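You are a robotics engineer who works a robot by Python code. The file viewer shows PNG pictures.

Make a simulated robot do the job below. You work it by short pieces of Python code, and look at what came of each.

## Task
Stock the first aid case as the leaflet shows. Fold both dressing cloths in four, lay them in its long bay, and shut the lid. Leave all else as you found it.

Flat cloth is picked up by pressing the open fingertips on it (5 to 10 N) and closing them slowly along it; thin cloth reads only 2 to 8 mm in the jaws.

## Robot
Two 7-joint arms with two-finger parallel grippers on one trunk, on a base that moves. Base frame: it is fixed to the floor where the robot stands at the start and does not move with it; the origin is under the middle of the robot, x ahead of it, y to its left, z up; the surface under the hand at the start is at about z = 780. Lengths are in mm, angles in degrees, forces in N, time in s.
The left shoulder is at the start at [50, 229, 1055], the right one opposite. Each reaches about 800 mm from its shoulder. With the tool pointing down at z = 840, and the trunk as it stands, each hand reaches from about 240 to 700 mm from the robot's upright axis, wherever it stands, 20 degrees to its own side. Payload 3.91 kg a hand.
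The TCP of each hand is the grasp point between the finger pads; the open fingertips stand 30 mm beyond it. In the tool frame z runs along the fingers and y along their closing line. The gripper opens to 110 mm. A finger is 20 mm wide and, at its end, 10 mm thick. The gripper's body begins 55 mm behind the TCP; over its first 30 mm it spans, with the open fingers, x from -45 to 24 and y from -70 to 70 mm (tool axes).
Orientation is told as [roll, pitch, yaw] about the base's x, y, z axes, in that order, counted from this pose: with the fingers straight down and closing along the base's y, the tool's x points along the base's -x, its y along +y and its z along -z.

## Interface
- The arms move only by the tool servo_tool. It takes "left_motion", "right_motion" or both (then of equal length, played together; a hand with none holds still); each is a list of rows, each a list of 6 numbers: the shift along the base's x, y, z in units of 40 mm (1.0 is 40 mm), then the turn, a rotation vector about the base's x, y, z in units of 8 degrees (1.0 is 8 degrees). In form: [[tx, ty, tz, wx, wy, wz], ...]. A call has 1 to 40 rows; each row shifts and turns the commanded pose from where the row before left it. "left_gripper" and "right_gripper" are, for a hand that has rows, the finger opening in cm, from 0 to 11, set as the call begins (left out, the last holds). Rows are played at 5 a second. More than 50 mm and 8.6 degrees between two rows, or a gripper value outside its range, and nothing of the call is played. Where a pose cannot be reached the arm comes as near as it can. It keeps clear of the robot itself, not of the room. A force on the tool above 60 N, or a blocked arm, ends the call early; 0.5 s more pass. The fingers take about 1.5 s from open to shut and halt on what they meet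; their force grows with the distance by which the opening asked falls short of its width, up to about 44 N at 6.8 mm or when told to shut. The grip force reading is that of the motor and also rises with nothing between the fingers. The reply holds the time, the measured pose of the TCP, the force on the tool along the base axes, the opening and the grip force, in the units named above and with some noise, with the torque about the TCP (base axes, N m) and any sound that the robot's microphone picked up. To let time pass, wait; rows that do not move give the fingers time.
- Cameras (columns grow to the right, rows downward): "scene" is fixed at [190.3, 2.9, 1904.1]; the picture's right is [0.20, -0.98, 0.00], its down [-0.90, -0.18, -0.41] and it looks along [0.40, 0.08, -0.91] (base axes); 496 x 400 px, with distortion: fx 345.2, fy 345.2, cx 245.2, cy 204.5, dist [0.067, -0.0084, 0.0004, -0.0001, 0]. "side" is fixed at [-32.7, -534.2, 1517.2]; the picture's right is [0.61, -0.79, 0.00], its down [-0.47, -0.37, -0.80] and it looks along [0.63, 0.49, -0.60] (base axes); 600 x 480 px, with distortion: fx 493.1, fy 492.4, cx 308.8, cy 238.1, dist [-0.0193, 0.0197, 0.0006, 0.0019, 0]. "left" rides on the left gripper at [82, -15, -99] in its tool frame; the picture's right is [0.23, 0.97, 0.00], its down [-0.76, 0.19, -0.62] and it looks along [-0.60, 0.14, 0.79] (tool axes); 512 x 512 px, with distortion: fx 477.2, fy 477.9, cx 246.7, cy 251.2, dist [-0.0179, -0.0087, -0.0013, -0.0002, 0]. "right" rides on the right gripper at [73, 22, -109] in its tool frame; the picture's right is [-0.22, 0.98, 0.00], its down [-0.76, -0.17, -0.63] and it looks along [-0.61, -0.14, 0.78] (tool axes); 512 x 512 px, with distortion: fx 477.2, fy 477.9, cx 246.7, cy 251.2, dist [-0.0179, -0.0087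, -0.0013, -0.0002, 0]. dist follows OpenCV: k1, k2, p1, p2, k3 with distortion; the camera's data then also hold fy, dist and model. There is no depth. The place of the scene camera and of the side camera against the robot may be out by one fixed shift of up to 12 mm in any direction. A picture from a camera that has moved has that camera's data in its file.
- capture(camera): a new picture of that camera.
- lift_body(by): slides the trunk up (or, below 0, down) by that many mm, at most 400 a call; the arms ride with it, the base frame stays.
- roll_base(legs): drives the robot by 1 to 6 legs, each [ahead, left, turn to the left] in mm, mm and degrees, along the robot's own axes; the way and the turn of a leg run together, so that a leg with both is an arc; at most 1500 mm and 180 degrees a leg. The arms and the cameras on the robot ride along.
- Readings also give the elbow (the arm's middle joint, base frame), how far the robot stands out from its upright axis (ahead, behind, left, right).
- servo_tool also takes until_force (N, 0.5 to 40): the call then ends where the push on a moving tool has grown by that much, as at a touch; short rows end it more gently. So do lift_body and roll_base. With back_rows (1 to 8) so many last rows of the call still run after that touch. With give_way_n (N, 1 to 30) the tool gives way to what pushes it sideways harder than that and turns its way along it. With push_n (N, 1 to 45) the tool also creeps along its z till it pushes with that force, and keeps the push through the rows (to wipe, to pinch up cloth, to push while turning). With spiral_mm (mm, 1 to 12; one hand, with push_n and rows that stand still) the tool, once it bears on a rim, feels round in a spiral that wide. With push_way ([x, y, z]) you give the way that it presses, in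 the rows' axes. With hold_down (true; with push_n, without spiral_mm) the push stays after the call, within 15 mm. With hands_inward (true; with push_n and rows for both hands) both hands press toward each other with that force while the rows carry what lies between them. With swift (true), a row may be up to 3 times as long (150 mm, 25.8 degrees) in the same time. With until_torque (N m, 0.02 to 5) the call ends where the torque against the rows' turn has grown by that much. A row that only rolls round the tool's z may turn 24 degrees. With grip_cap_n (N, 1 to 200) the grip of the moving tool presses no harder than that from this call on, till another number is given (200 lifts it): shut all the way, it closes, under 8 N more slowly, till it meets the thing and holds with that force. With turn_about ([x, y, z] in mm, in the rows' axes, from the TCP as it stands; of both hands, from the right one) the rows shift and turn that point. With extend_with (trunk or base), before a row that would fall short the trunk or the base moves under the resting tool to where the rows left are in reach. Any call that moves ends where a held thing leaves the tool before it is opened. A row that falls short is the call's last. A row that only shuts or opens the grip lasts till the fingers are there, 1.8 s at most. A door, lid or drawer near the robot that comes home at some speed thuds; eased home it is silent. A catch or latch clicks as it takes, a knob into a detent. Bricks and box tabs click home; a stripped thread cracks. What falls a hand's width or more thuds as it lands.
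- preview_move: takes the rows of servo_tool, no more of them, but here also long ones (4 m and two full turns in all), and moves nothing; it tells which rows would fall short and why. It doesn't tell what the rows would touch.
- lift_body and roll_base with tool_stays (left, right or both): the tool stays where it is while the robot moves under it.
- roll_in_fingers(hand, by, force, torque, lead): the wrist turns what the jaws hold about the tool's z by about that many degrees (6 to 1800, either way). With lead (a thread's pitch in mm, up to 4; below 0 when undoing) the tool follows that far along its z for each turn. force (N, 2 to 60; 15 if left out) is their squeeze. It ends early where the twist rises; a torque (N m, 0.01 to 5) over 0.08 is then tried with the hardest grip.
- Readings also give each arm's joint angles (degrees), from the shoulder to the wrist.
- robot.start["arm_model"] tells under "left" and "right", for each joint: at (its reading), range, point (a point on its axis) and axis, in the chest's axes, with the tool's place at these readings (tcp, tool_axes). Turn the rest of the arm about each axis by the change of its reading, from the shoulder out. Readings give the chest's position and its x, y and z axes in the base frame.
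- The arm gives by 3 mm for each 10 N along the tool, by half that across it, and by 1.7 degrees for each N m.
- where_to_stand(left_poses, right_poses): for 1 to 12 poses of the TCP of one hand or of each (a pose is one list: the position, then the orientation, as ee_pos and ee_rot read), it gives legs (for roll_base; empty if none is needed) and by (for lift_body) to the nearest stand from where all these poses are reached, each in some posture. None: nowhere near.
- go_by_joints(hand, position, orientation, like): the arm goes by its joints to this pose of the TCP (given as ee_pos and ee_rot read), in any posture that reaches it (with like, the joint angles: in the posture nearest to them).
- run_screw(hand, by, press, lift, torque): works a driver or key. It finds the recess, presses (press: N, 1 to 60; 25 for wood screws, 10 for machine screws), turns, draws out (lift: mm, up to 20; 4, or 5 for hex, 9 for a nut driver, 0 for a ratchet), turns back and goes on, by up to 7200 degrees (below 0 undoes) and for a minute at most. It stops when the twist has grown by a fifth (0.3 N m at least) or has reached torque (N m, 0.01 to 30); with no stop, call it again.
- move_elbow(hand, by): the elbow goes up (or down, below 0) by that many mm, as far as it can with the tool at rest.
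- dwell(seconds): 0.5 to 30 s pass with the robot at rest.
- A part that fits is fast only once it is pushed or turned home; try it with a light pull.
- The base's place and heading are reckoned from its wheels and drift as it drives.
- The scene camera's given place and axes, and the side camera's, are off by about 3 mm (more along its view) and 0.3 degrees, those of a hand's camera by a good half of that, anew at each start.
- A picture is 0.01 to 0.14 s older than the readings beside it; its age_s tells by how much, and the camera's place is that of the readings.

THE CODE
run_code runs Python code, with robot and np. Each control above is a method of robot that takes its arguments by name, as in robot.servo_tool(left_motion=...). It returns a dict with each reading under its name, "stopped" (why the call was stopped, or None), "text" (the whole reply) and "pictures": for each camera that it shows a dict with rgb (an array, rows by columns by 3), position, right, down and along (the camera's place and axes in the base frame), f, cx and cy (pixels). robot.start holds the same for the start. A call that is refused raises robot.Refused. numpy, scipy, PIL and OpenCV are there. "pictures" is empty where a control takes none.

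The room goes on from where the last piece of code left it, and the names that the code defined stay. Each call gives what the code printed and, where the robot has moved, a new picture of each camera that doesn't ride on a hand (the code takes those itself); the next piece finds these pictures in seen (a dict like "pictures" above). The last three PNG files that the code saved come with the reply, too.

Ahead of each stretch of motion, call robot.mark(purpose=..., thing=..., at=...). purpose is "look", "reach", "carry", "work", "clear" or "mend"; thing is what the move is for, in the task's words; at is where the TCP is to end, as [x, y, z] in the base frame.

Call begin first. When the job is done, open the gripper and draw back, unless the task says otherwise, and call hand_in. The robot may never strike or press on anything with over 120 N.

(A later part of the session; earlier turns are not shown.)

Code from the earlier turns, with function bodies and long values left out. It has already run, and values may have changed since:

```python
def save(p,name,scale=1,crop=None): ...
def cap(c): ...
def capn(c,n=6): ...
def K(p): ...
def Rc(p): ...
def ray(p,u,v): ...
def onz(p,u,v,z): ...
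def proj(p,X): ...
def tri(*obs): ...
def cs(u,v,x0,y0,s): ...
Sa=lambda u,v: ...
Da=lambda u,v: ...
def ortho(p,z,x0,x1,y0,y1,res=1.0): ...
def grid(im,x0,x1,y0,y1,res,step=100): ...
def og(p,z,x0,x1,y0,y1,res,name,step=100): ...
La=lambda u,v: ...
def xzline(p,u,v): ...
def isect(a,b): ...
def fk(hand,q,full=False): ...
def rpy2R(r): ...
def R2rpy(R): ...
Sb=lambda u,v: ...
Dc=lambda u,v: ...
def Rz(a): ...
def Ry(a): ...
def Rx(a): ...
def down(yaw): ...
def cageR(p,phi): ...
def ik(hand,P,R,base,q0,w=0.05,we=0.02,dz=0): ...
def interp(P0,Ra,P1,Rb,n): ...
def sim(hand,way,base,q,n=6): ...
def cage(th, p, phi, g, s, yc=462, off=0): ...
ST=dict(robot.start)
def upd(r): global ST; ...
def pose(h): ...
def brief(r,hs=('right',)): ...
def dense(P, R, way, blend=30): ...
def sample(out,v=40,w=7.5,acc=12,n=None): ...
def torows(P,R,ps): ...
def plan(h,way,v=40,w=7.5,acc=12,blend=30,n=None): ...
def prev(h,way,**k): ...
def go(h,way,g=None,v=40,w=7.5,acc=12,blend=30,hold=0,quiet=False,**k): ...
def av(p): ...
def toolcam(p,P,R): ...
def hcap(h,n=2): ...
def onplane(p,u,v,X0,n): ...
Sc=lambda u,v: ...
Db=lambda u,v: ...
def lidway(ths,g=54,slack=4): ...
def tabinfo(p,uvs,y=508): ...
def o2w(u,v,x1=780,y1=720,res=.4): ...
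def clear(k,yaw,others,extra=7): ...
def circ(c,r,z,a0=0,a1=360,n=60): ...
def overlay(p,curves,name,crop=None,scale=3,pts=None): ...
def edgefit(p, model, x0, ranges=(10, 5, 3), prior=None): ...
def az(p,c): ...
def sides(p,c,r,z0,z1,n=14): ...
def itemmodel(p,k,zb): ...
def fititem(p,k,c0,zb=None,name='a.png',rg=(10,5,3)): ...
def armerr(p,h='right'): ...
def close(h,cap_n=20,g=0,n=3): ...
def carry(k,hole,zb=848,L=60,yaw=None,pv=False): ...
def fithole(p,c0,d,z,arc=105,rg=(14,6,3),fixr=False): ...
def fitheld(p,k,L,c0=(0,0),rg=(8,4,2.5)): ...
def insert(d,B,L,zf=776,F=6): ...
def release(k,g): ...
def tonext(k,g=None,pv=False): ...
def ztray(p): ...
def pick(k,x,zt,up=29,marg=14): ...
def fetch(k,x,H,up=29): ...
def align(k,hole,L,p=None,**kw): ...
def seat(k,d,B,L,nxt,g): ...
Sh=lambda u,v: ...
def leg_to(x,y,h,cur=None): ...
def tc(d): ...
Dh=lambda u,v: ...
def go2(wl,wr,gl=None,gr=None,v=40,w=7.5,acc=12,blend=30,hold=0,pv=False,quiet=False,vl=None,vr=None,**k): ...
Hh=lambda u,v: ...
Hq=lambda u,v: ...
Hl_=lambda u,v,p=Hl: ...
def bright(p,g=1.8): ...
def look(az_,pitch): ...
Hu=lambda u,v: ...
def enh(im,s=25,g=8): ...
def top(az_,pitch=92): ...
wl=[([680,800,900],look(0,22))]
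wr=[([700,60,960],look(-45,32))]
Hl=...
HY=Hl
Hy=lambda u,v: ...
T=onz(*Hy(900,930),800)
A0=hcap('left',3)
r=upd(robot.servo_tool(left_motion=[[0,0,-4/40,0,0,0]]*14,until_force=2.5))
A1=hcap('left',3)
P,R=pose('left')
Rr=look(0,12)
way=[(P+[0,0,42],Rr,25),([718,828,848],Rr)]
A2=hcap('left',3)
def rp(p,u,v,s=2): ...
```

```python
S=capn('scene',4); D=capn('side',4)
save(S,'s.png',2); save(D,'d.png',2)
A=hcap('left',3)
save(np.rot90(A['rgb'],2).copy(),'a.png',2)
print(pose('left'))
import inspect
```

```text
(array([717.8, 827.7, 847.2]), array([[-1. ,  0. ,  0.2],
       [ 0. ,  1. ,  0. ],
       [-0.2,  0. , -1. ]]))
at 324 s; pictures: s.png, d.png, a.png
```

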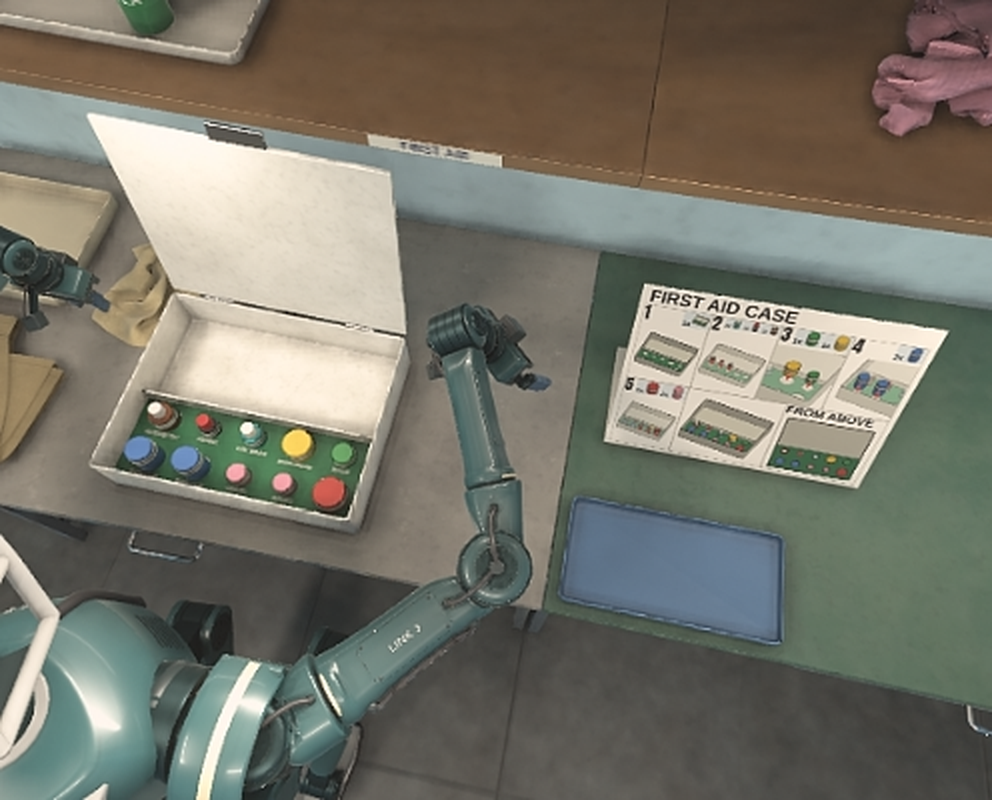

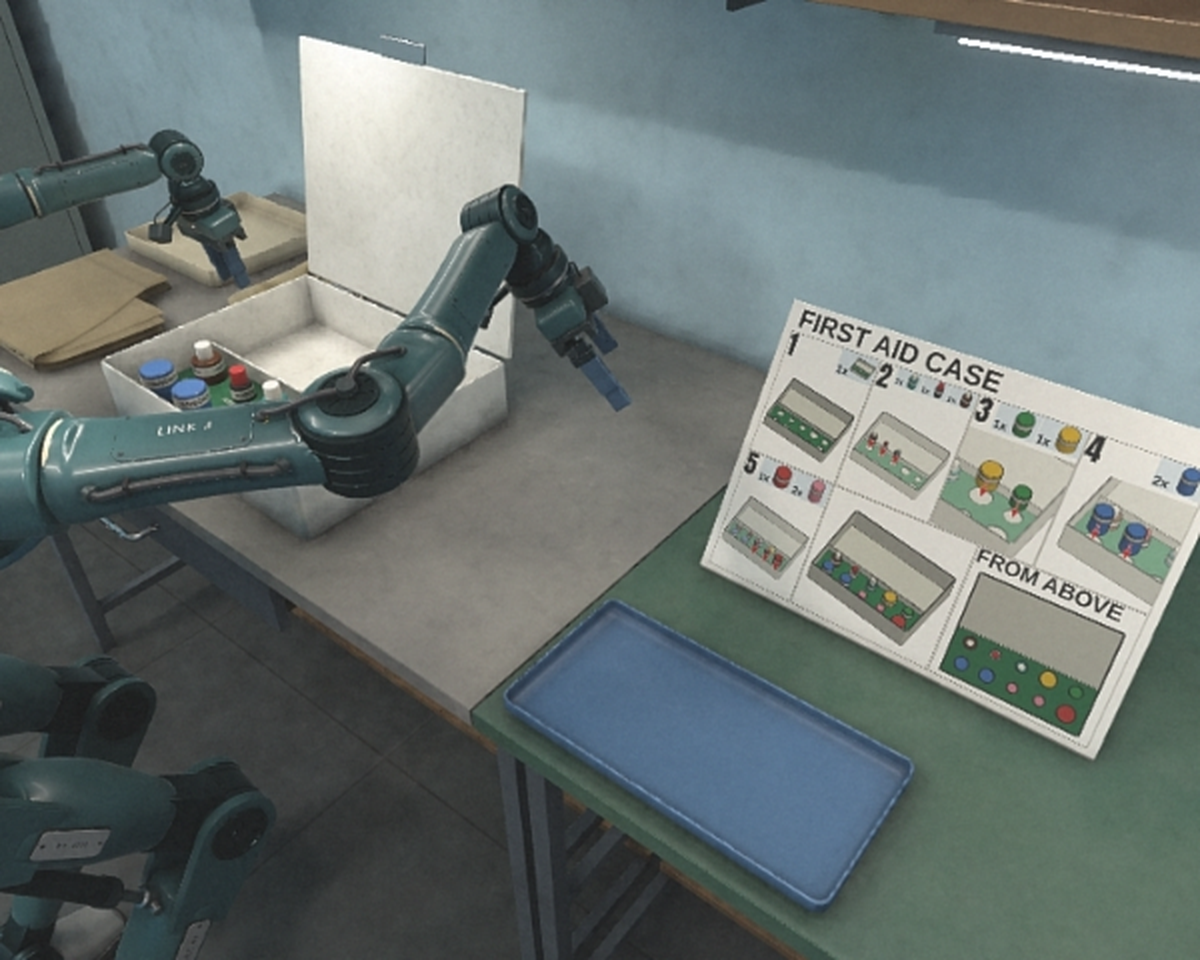

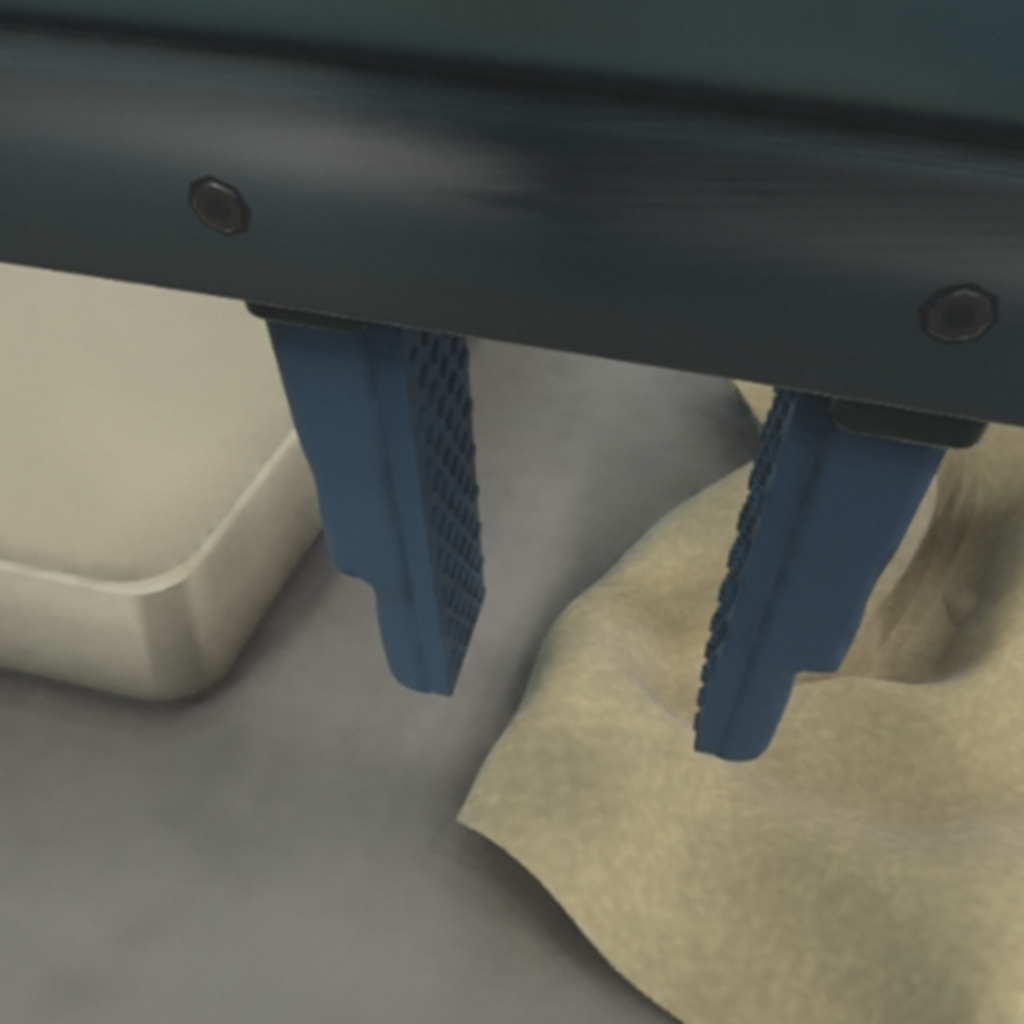

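```python
og(A,788,660,860,740,900,0.25,'o.png',20)
for u,v in [(458,820),(520,700),(560,610),(660,520),(750,462),(520,870),(600,955),(680,1022)]:
    o=rp(A,u,v,2)
    print((u,v),[np.round(onz(*o,z),0) for z in (780,790,800)])
```

```text
(458, 820) [array([715., 846., 780.]), array([709., 844., 790.]), array([703., 843., 800.])]
(520, 700) [array([745., 842., 780.]), array([737., 841., 790.]), array([729., 839., 800.])]
(560, 610) [array([772., 840., 780.]), array([762., 838., 790.]), array([752., 837., 800.])]
(660, 520) [array([809., 822., 780.]), array([797., 822., 790.]), array([784., 822., 800.])]
(750, 462) [array([841., 802., 780.]), array([826., 803., 790.]), array([812., 804., 800.])]
(520, 870) [array([709., 833., 780.]), array([703., 832., 790.]), array([697., 831., 800.])]
(600, 955) [array([698., 817., 780.]), array([693., 817., 790.]), array([688., 817., 800.])]
(680, 1022) [array([691., 804., 780.]), array([686., 805., 790.]), array([682., 806., 800.])]
at 324 s; pictures: o.png
```

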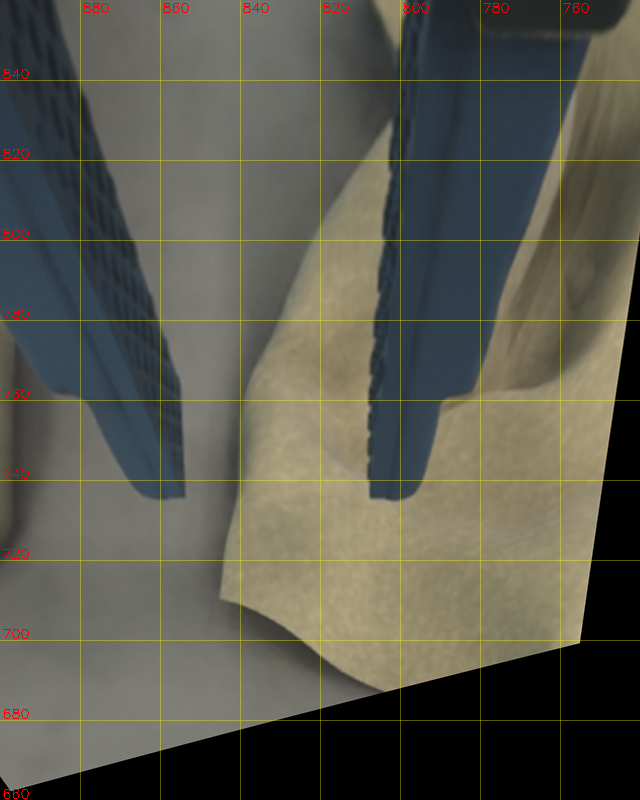

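```python
robot.mark(purpose='reach',thing='yellow dressing cloth',at=[716,832,807])
R=look(0,12)
r=go('left',[(np.array([716,832,820.]),R)],v=25)
r=go('left',[(np.array([716,832,800.]),R)],v=4,until_force=5)
A=hcap('left',3)
save(np.rot90(A['rgb'],2).copy(),'a.png',2)
```

```text
t=324.8 stop=None | left [716.7 831.8 820.3] [ -0.2 -12.1   0.1] F[0.2 0.  0. ] gap 36.1 grip 0.2 q[ 78  40 -75  53  76 -78  13]
   left joints allow a turn about the tool's z of: [180.0, -160.0]
   stops so far: 1
t=326.4 stop=stopped in row 5 (left hand): the force on the tool changed by as much as was asked; the commanded pose now lies on the row's line, as far along as the tool got | left [716.  831.8 812.4] [ -0.2 -12.1   0.1] F[-0.2  0.3  0.6] gap 36.1 grip 0.0 q[ 77  40 -75  53  76 -78  13]
   left joints allow a turn about the tool's z of: [180.0, -160.0]
   stops so far: 1
   stopped in row 5 (left hand): the force on the tool changed by as much as was asked; the commanded pose now lies on the row's line, as far along as the tool got
at 326 s; pictures: scene, side, a.png
```

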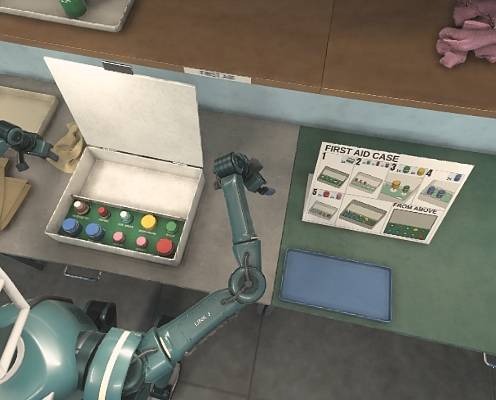

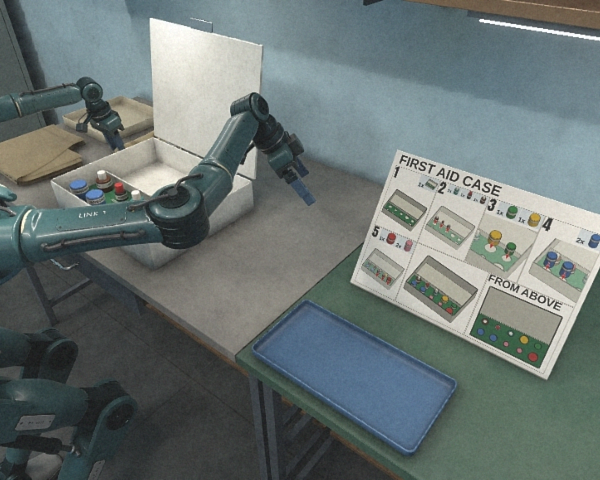

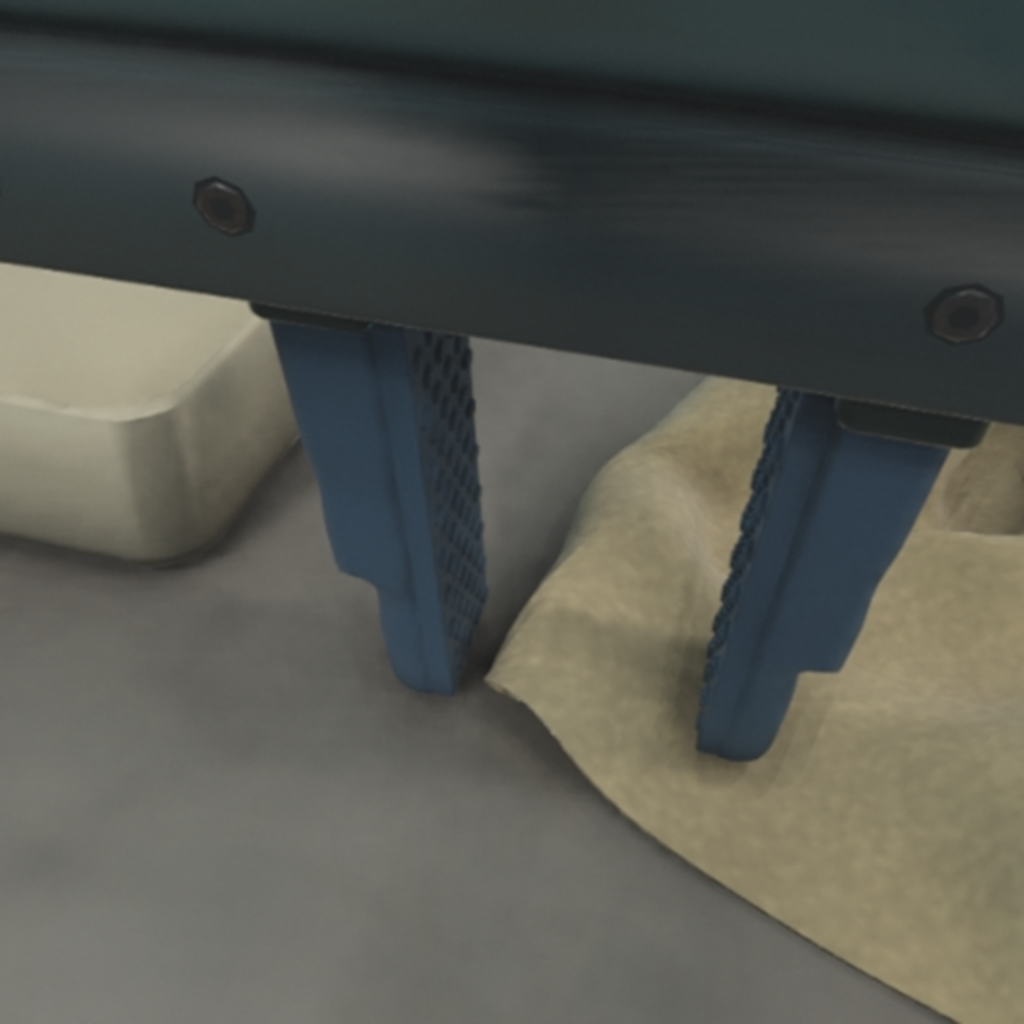

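```python
robot.mark(purpose='work',thing='yellow dressing cloth',at=[716,832,810])
r=upd(robot.servo_tool(left_motion=[[0]*6]*4,push_n=7,push_way=[0,0,-1]));brief(r,('left',))
r=upd(robot.servo_tool(left_motion=[[0]*6]*10,left_gripper=0,grip_cap_n=7,push_n=7,push_way=[0,0,-1]));brief(r,('left',))
A=hcap('left',3)
save(np.rot90(A['rgb'],2).copy(),'a.png',2)
```

```text
t=327.4 stop=None | left [715.9 831.8 812.1] [ -0.4 -12.3   0.1] F[-0.2  1.3  6.6] gap 36.0 grip 0.0 q[ 77  40 -75  53  76 -77  13]
   left joints allow a turn about the tool's z of: [180.0, -160.0]
   stops so far: 1
t=331.8 stop=None | left [716.6 831.1 812.1] [ -0.2 -12.3   0.1] F[-0.1 -0.7  8.6] gap 2.9 grip 9.1 q[ 77  39 -75  53  75 -77  13]
   left joints allow a turn about the tool's z of: [180.0, -160.0]
   stops so far: 1
at 332 s; pictures: scene, side, a.png
```

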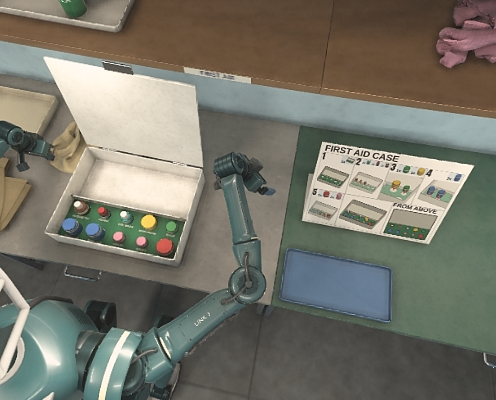

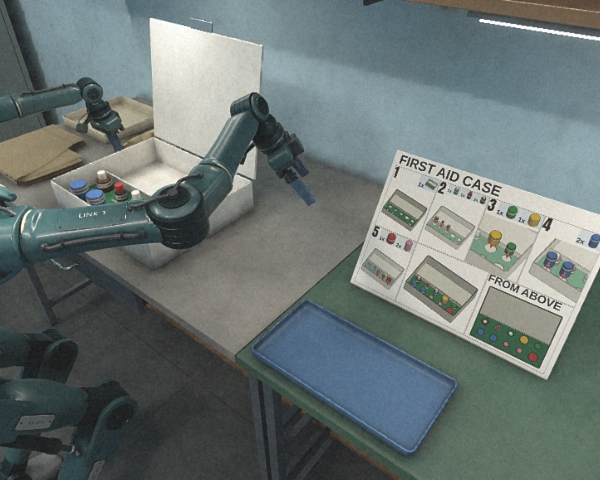

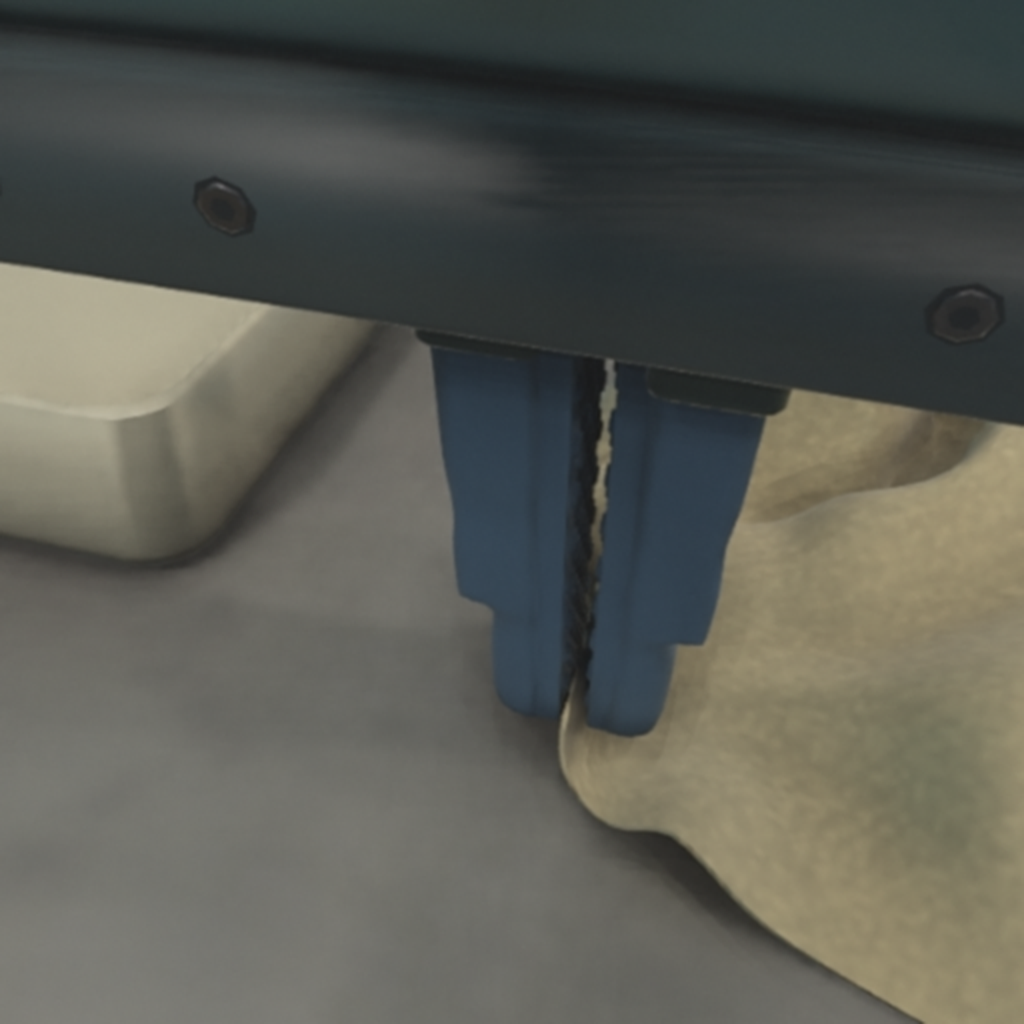

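```python
robot.mark(purpose='carry',thing='yellow dressing cloth',at=[660,790,1100])
r=upd(robot.servo_tool(left_motion=[[0]*6]*2,left_gripper=0,grip_cap_n=30));brief(r,('left',))
way=[(np.array([716,826,880.]),look(0,12)),(np.array([680,790,1100.]),look(0,45))]
prev('left',way)
r=go('left',way,v=25)
A=hcap('left',3)
save(np.rot90(A['rgb'],2).copy(),'a.png',2)
S=capn('scene',3); D=capn('side',3)
save(S,'s.png',2); save(D,'d.png',2)
```

```text
t=332.4 stop=None | left [716.8 830.9 812.1] [ -0.1 -12.   -0.1] F[-1.1 -0.2  8.2] gap 2.4 grip 24.7 q[ 77  39 -75  52  75 -78  13]
   left joints allow a turn about the tool's z of: [180.0, -160.0]
   stops so far: 1
11 every row is in reach
t=335.6 stop=None | left [ 678.9  790.4 1095.9] [  0.2 -44.6   0. ] F[-2.1  0.8 -0.5] gap 2.4 grip 24.8 q[ 96  54 -65  90  68 -83  33]
   left joints allow a turn about the tool's z of: [210.0, -140.0]
   stops so far: 1
at 337 s; pictures: scene, side, a.png, s.png, d.png
```

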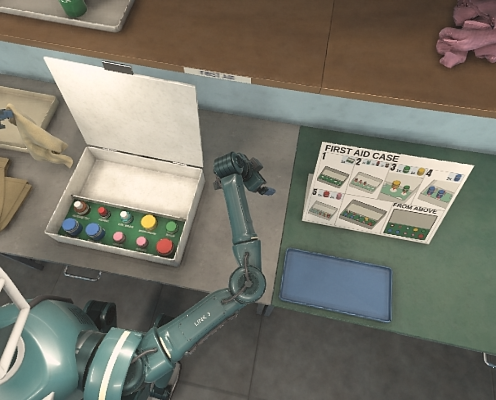

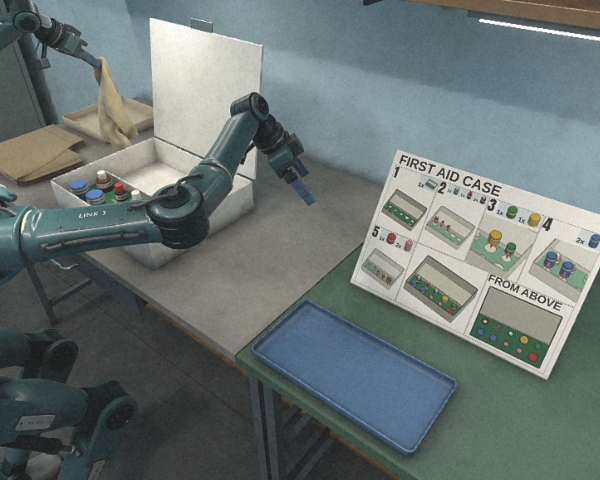

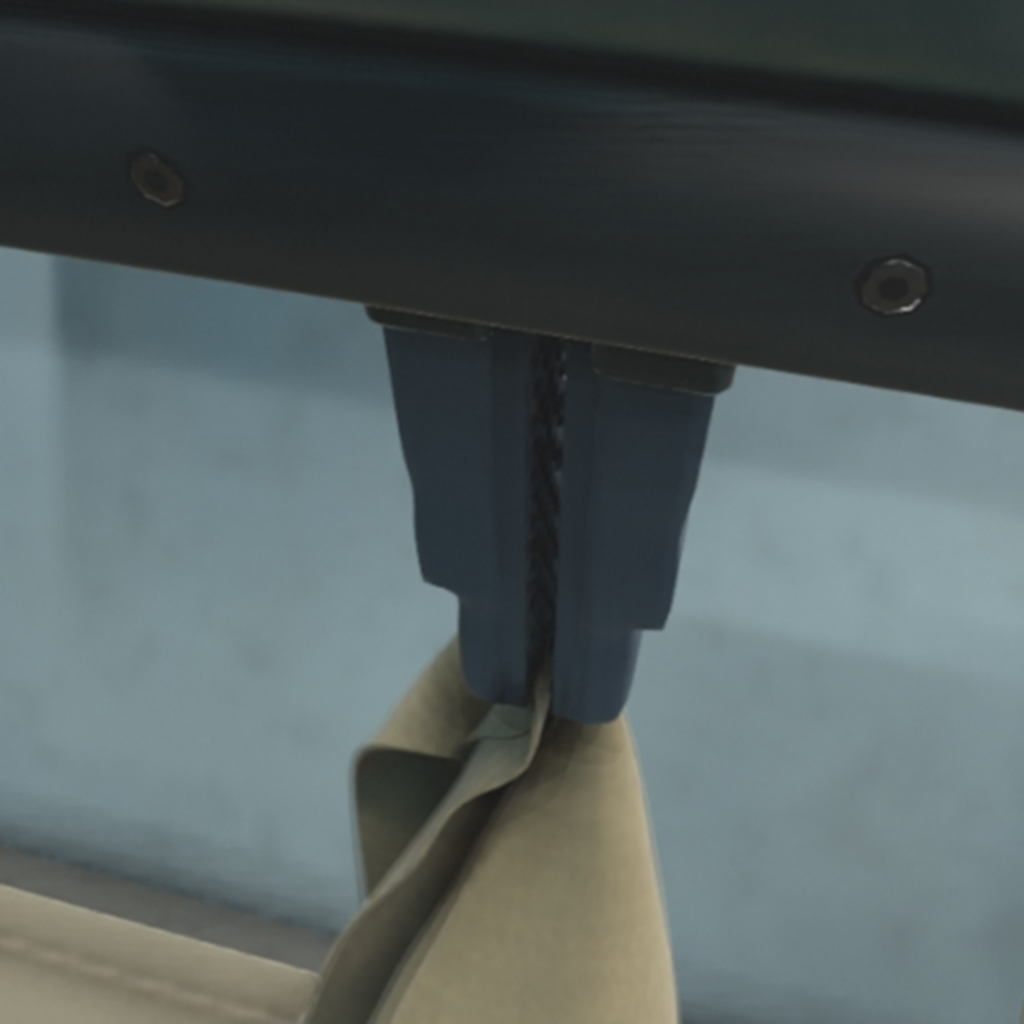

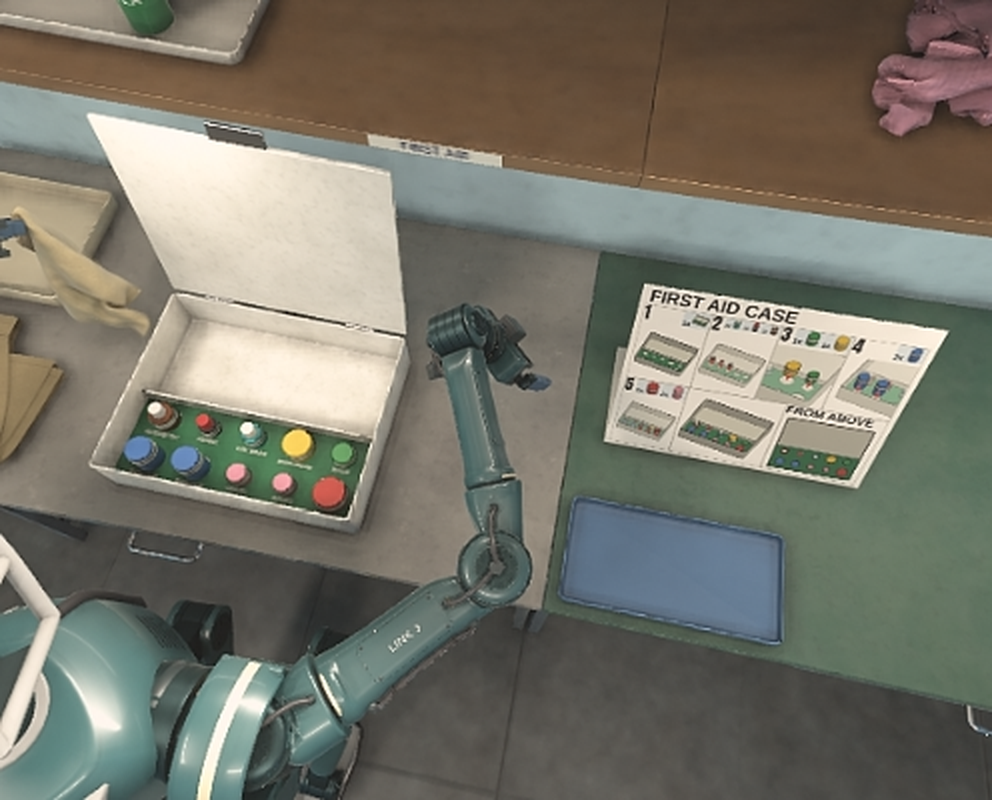

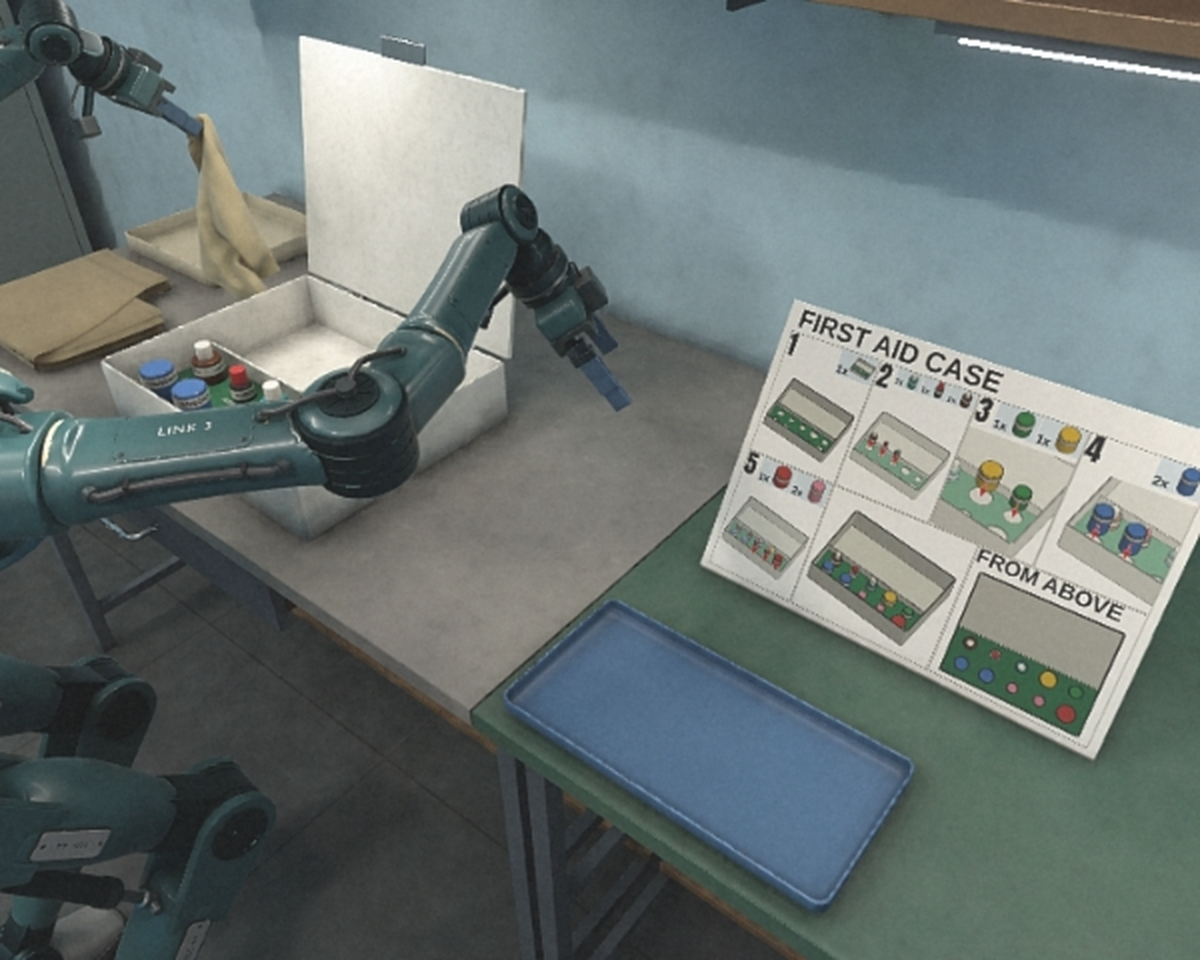

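```python
wl=[(np.array([640,775,1270.]),look(-5,55),40),(np.array([600,620,1305.]),look(-20,60))]
wr=[(np.array([570,260,1040.]),look(45,55))]
r=go2(wl,wr,pv=True)
print({k:ST[k] for k in ST if k not in ('pictures','text')})
```

```text
16 right hand would fall short: row 15 (row 15: joint 7 at its end (1 is at the shoulder); short by 7.0 mm and 3.0 degrees; another posture of the arm reaches the last pose; with extend_with the robot looks for a place from which the rows are in reach)
{'stopped': None, 'time': 335.6, 'left_ee_pos': [678.9, 790.4, 1095.9], 'left_ee_rot': [0.2, -44.6, 0.0], 'left_force': [-2.1, 0.8, -0.5], 'left_torque': [-0.12, -0.24, -0.06], 'left_finger_gap': 2.4, 'left_grip_force': 24.8, 'left_joint angles': [95.8, 53.8, -65.3, 90.1, 67.6, -82.6, 33.4], 'left_elbow': [329.0, 936.7, 1083.1], 'right_ee_pos': [700.2, 60.2, 959.9], 'right_ee_rot': [-0.2, -31.8, -44.7], 'right_force': [1.0, -0.1, -1.5], 'right_torque': [-0.07, 0.07, -0.04], 'right_finger_gap': 110.0, 'right_grip_force': 0.1, 'right_joint angles': [92.1, 46.5, -80.6, 71.4, -121.7, 88.6, -113.5], 'right_elbow': [353.2, 28.1, 1065.9], 'trunk travel left (down, up)': [-276.0, 227.0], 'robot x, y, heading': [77.7, 470.7, -0.5], 'stands out': [690.0, 300.0, 540.0, 500.0], 'chest position': [79.2, 470.8, 1055.0], 'chest axes': [[1.0, -0.0086, -0.0001], [0.0086, 1.0, 0.0001], [0.0001, -0.0001, 1.0]], 'arm_model': {'left': {'at': [86.89, 77.79, -59.45, 113.06, 100.84, -115.06, 37.09], 'range': [[-66.0, 170.0], [-23.0, 147.0], [-147.0, 147.0], [2.0, 144.0], [-164.0, 164.0], [-115.0, 115.0], [-172.0, 172.0]], 'point': [[50.0, 164.6, 0.0], [50.0, 229.0, 0.0], [69.6, 319.9, -1.1], [132.8, 528.3, 5.7], [212.2, 492.1, 50.3], [358.3, 379.8, 138.0], [358.6, 379.6, 83.0]], 'axis': [[0.0, -1.0, 0.0], [0.0542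, 0.0, 0.9985], [-0.2112, -0.9774, 0.0115], [0.4495, -0.1075, -0.8868], [-0.7159, 0.5504, -0.4296], [-0.6093, -0.7929, -0.0006], [-0.0056, 0.0036, 1.0]], 'slides': [False, False, False, False, False, False, False], 'tcp': [359.3, 379.1, -52.0], 'tool_axes': [[-1.0, 0.0078, -0.0056], [0.0079, 1.0, -0.0035], [0.0056, -0.0036, -1.0]]}, 'right': {'at': [89.24, 3.95, -74.3, 75.58, -94.42, 105.36, -108.77], 'range': [[-66.0, 170.0], [-23.0, 147.0], [-147.0, 147.0], [2.0, 144.0], [-164.0, 164.0], [-115.0, 115.0], [-172.0, 172.0]], 'point': [[50.0, -164.6, 0.0], [50.0, -229.0, 0.0], [142.8, -235.4, -1.2], [360.6, -231.1, 1.3], [410.0, -149.6, 24.4], [474.4, 36.7, 77.0], [474.0, 36.4, 22.0]], 'axis': [[0.0, -1.0, 0.0], [-0.0133, 0.0, -0.9999], [0.9975, -0.0688, -0.0133], [-0.0058, -0.2699, 0.9629], [0.3161, 0.913, 0.2579], [-0.9454, 0.3258, 0.0056], [-0.0076, -0.005, -1.0]], 'slides': [False, False, False, False, False, False, False], 'tcp': [473.0, 35.7, -113.0], 'tool_axes': [[-1.0, 0.0043, 0.0076], [0.0043, 1.0, -0.0051], [-0.0076, -0.005, -1.0]]}}, "right joints allow a turn about the tool's z of": [300.0, -60.0], 'stopped in row 3 (right hand)': "the force on the tool changed by as much as was asked; the commanded pose now lies on the row's line, as far along as the tool got", 'left_mean force': [-0.38, -0.33, 8.03], 'right_mean force': [0.94, 0.03, -1.72], 'stopped in row 9 (right hand)': "the force on the tool changed by as much as was asked; the commanded pose now lies on the row's line, as far along as the tool got", 'stopped in row 12 (right hand)': "the force on the tool changed by as much as was asked; the commanded pose now lies on the row's line, as far along as the tool got", "left joints allow a turn about the tool's z of": [210.0, -140.0], 'heard': 'thud', 'stopped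 in row 7 (left hand)': "the force on the tool changed by as much as was asked; the commanded pose now lies on the row's line, as far along as the tool got", 'stops so far': 1, 'stopped in leg 1': "the robot was blocked (the scanner: something stands in the base's way); the commanded pose is now the measured one", 'stopped in row 14 (left hand)': "the force on the tool changed by as much as was asked; the commanded pose now lies on the row's line, as far along as the tool got", 'stopped in row 5 (left hand)': "the force on the tool changed by as much as was asked; the commanded pose now lies on the row's line, as far along as the tool got"}
at 338 s; pictures: scene, side
```

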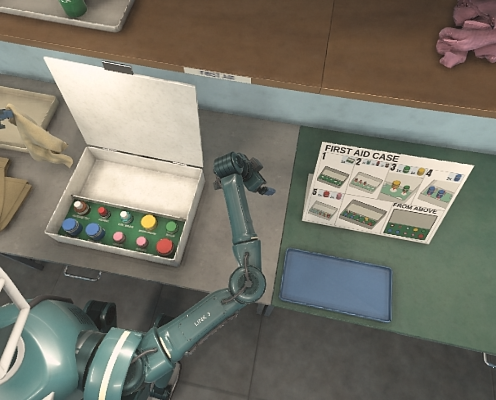

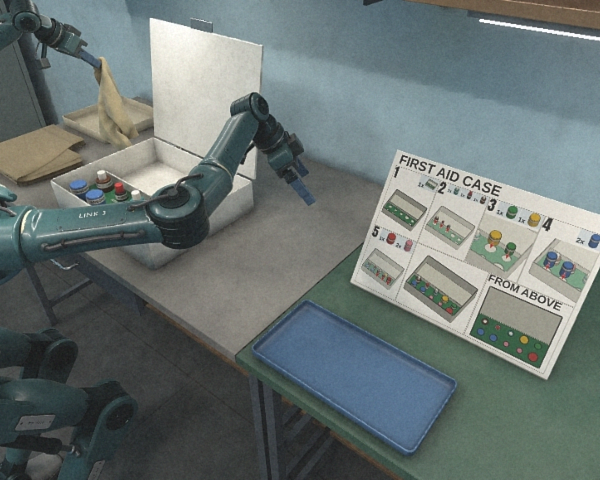

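```python
def lk(az,p,roll=0): return look(az,p)@Rz(roll)
def qq(h): return np.array(ST[h+'_joint angles'])
def basenow(): return (ST['chest position'][0],ST['chest position'][1],ST['robot x, y, heading'][2],ST['chest position'][2])
wr=[(np.array([640,130,1010.]),lk(0,50,110)),(np.array([570,260,1040.]),lk(45,70,180))]
q=sim('right',[(p,R) for p,R,*_ in wr],basenow(),qq('right'))
B1=(0,110,0,1055)
print('after roll')
q2=sim('right',[(np.array([540,120,1020.]),lk(60,80,180)),(np.array([560,40,1100.]),lk(90,45,180)),(np.array([450,-40,1080.]),lk(90,15,180)),(np.array([450,-40,840.]),lk(90,15,180)),(np.array([650,-40,820.]),lk(90,15,180)),(np.array([400,-40,820.]),lk(90,15,180))],B1,q)
ql=sim('left',[(p,R) for p,R,*_ in wl],basenow(),qq('left'))
print('after roll')
for nm,RR in (('cam out',lk(-90,10,0)),('cam in',lk(-90,10,180))):
    print(nm)
    q2=sim('left',[(np.array([560,200,1280.]),lk(-30,55,0)),(np.array([500,200,1200.]),lk(-45,30,0 if nm=='cam out' else -90)),(np.array([450,200,1080.]),RR),(np.array([450,200,840.]),RR),(np.array([650,200,820.]),RR),(np.array([400,200,820.]),RR)],B1,ql)
```

```text
[ 640.  130. 1010.] 0 [  98.   69.  -86.  108. -117.   62.  -25.] elb [ 254.  -41. 1075.] wr [ 494.  130. 1132.]
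[ 570.  260. 1040.] 0 [ 99.  77. -90. 120. -80.  26.  -4.] elb [ 214.  -57. 1069.] wr [ 444.  134. 1105.]
after roll
[ 540.  120. 1020.] 0 [  88.   40.  -88.  105. -113.   12.   22.] elb [ 299. -304. 1048.] wr [ 446.  -42. 1053.]
[ 560.   40. 1100.] 0.1 [107.  28. -85.  63. -47.  80. -51.] elb [ 320. -248. 1138.] wr [ 560.  -94. 1234.]
[ 450.  -40. 1080.] 0 [117.  41. -89.  92. -60.  95. -34.] elb [ 269. -309. 1167.] wr [ 450.  -89. 1264.]
[450. -40. 840.] 0 [ 88.  47. -93. 105. -84.  73. -33.] elb [ 275. -333. 1046.] wr [ 450.  -89. 1024.]
[650. -40. 820.] 0.1 [ 85.  10. -89.  27. -78.  81. -75.] elb [ 357. -154. 1028.] wr [ 650.  -89. 1004.]
[400. -40. 820.] 0.1 [ 83.  52. -92. 117. -90.  72. -27.] elb [ 255. -351. 1031.] wr [ 400.  -89. 1004.]
[ 640.  775. 1270.] 0 [131.  51. -87.  82.  86. -79.  28.] elb [ 292.  926. 1194.] wr [ 485.  789. 1379.]
[ 600.  620. 1305.] 0 [135.  41. -86.  88.  92. -72.  35.] elb [ 307.  884. 1232.] wr [ 445.  676. 1400.]
after roll
cam out
[ 560.  200. 1280.] 0 [127.  30. -82.  76.  96. -71.  24.] elb [ 271.  477. 1224.] wr [ 425.  278. 1389.]
[ 500.  200. 1200.] 0 [123.  30. -81.  79. 110. -90.  11.] elb [ 281.  476. 1211.] wr [ 433.  267. 1365.]
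[ 450.  200. 1080.] 0 [ 112.   30.  -82.   88.  114. -100.  -25.] elb [ 307.  476. 1163.] wr [ 450.  233. 1267.]
[450. 200. 840.] 0 [ 88.  35. -92. 102.  91. -78. -23.] elb [ 315.  501. 1043.] wr [ 450.  233. 1027.]
[650. 200. 820.] 0.6 [ 85.  -4. -89.  13.  97. -83. -74.] elb [ 357.  300. 1030.] wr [ 649.  233. 1007.]
[400. 200. 820.] 0.1 [ 85.  39. -93. 113.  87. -76. -15.] elb [ 304.  517. 1031.] wr [ 400.  233. 1007.]
cam in
[ 560.  200. 1280.] 0 [127.  30. -82.  76.  96. -71.  24.] elb [ 271.  477. 1224.] wr [ 425.  278. 1389.]
[ 500.  200. 1200.] 0 [124.  30. -82.  79. 111. -89. 101.] elb [ 279.  477. 1213.] wr [ 433.  267. 1365.]
[ 450.  200. 1080.] 0 [114.  30. -84.  88. 115. -99. 154.] elb [ 304.  477. 1169.] wr [ 450.  233. 1267.]
[450. 200. 840.] 0 [ 88.  35. -92. 102.  91. -78. 157.] elb [ 315.  501. 1044.] wr [ 450.  233. 1027.]
[650. 200. 820.] 0.5 [ 85.  -3. -89.  13.  97. -83. 106.] elb [ 357.  300. 1030.] wr [ 649.  233. 1007.]
[400. 200. 820.] 0.1 [ 85.  39. -93. 113.  86. -76. 165.] elb [ 304.  517. 1031.] wr [ 400.  233. 1007.]
at 338 s; pictures: none, as the robot has not moved
```

```python
wr=[(np.array([630,140,1015.]),lk(5,50,115),40),(np.array([545,270,1050.]),lk(50,70,180))]
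r=go2(wl,wr,pv=True,w=8.2)
robot.mark(purpose='carry',thing='yellow dressing cloth',at=[600,620,1305])
if 'every row' in r['text']:
    r=go2(wl,wr,gr=60,w=8.2)
S=capn('scene',3); D=capn('side',3)
save(S,'s.png',2); save(D,'d.png',2)
```

```text
21 every row is in reach
t=342.4 stop=None | left [ 599.   620.  1304.1] [  0.1 -60.2 -20.3] F[-1.7  0.7 -0.6] gap 2.4 grip 24.6 q[115  35 -56  89  75 -89  33] | right [ 544.9  270.3 1050.2] [   0.5   69.9 -129.7] F[-0.1 -0.3  0.6] gap 60.4 grip 0.1 q[ 65  76 -50 123 -80  37  -7]
   left joints allow a turn about the tool's z of: [200.0, -140.0]
   right joints allow a turn about the tool's z of: [180.0, -160.0]
   stops so far: 1
at 343 s; pictures: scene, side, s.png, d.png
```

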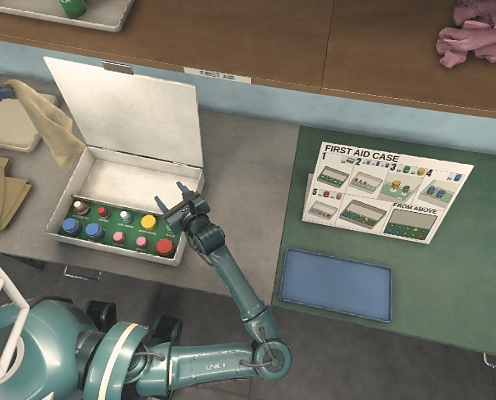

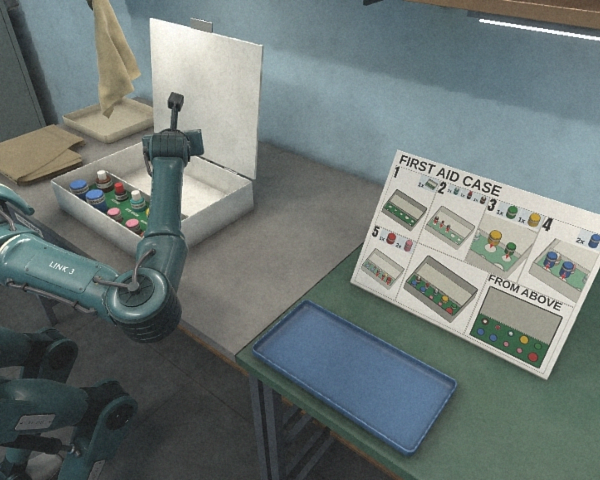

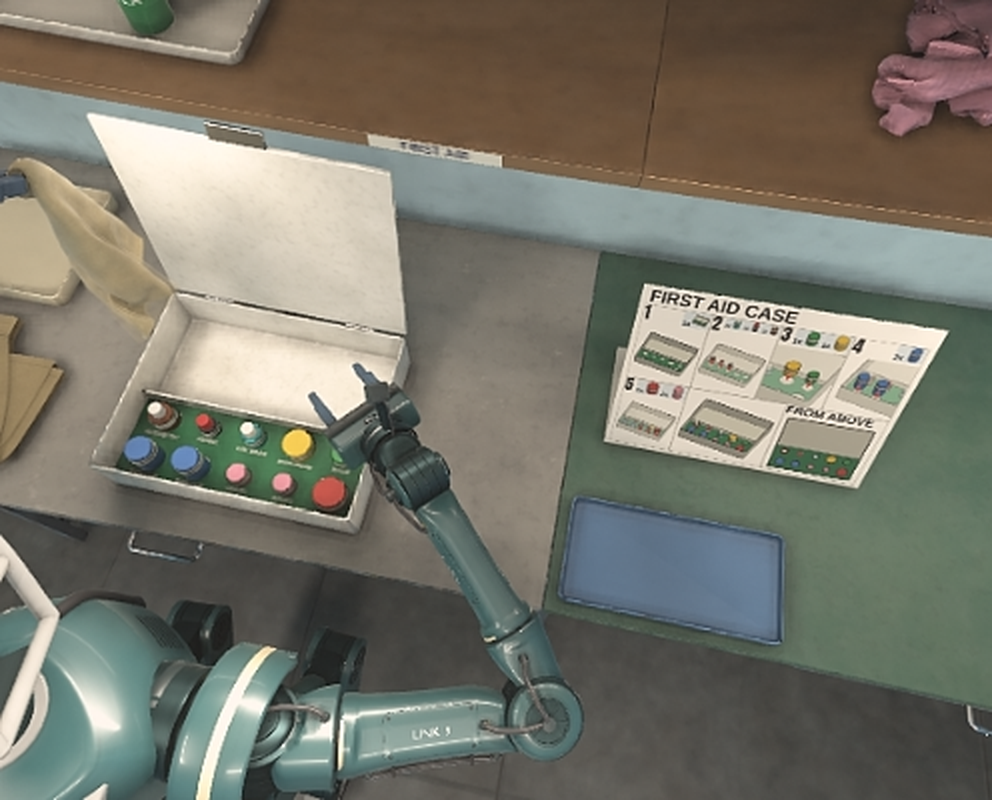

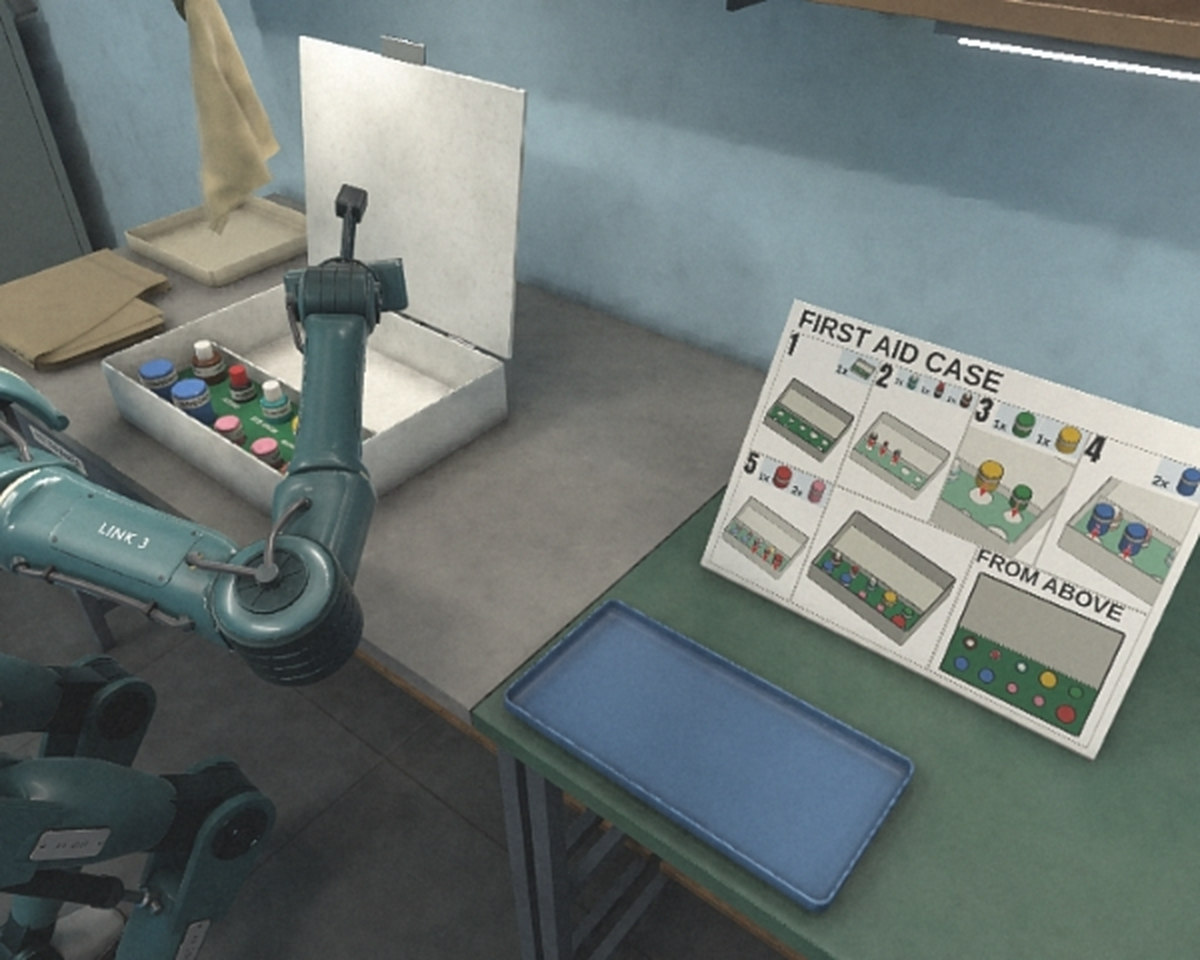

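```python
print(tri((S,148/2,338/2),(D,217/2,235/2)))
print(tri((S,141/2,244/2),(D,279/2,149/2)))
print(ST['right_elbow'],ST['left_elbow'])
robot.mark(purpose='carry',thing='yellow dressing cloth',at=[572,240,1305])
r=upd(robot.roll_base(legs=[leg_to(50,90,0)]));brief(r,('left','right'))
print(ST['robot x, y, heading'],ST['chest position'])
r=upd(robot.dwell(seconds=1.0))
S=capn('scene',4); D=capn('side',4); B=hcap('right',3)
save(S,'s.png',2); save(D,'d.png',2); save(B,'b.png',2)
```

```text
(array([ 588.5,  591.1, 1016.9]), [2.9, 2.9])
(array([ 704.3,  607.5, 1090.2]), [4.9, 4.9])
[213.0, -56.0, 1029.0] [365.9, 864.0, 1175.9]
t=347.2 stop=None | left [ 567.2  242.1 1304.4] [  0.1 -60.2 -19.8] F[-1.7  0.8 -0.6] gap 2.4 grip 24.6 q[115  35 -56  88  75 -89  33] | right [ 515.5 -108.5 1049.8] [   0.6   69.8 -129.1] F[-0.3 -0.4  0.8] gap 60.4 grip 0.1 q[ 65  76 -50 123 -80  37  -8]
   stops so far: 1
[47.7, 88.6, 0.0] [47.9, 88.5, 1056.4]
at 348 s; pictures: scene, side, s.png, d.png, b.png
```

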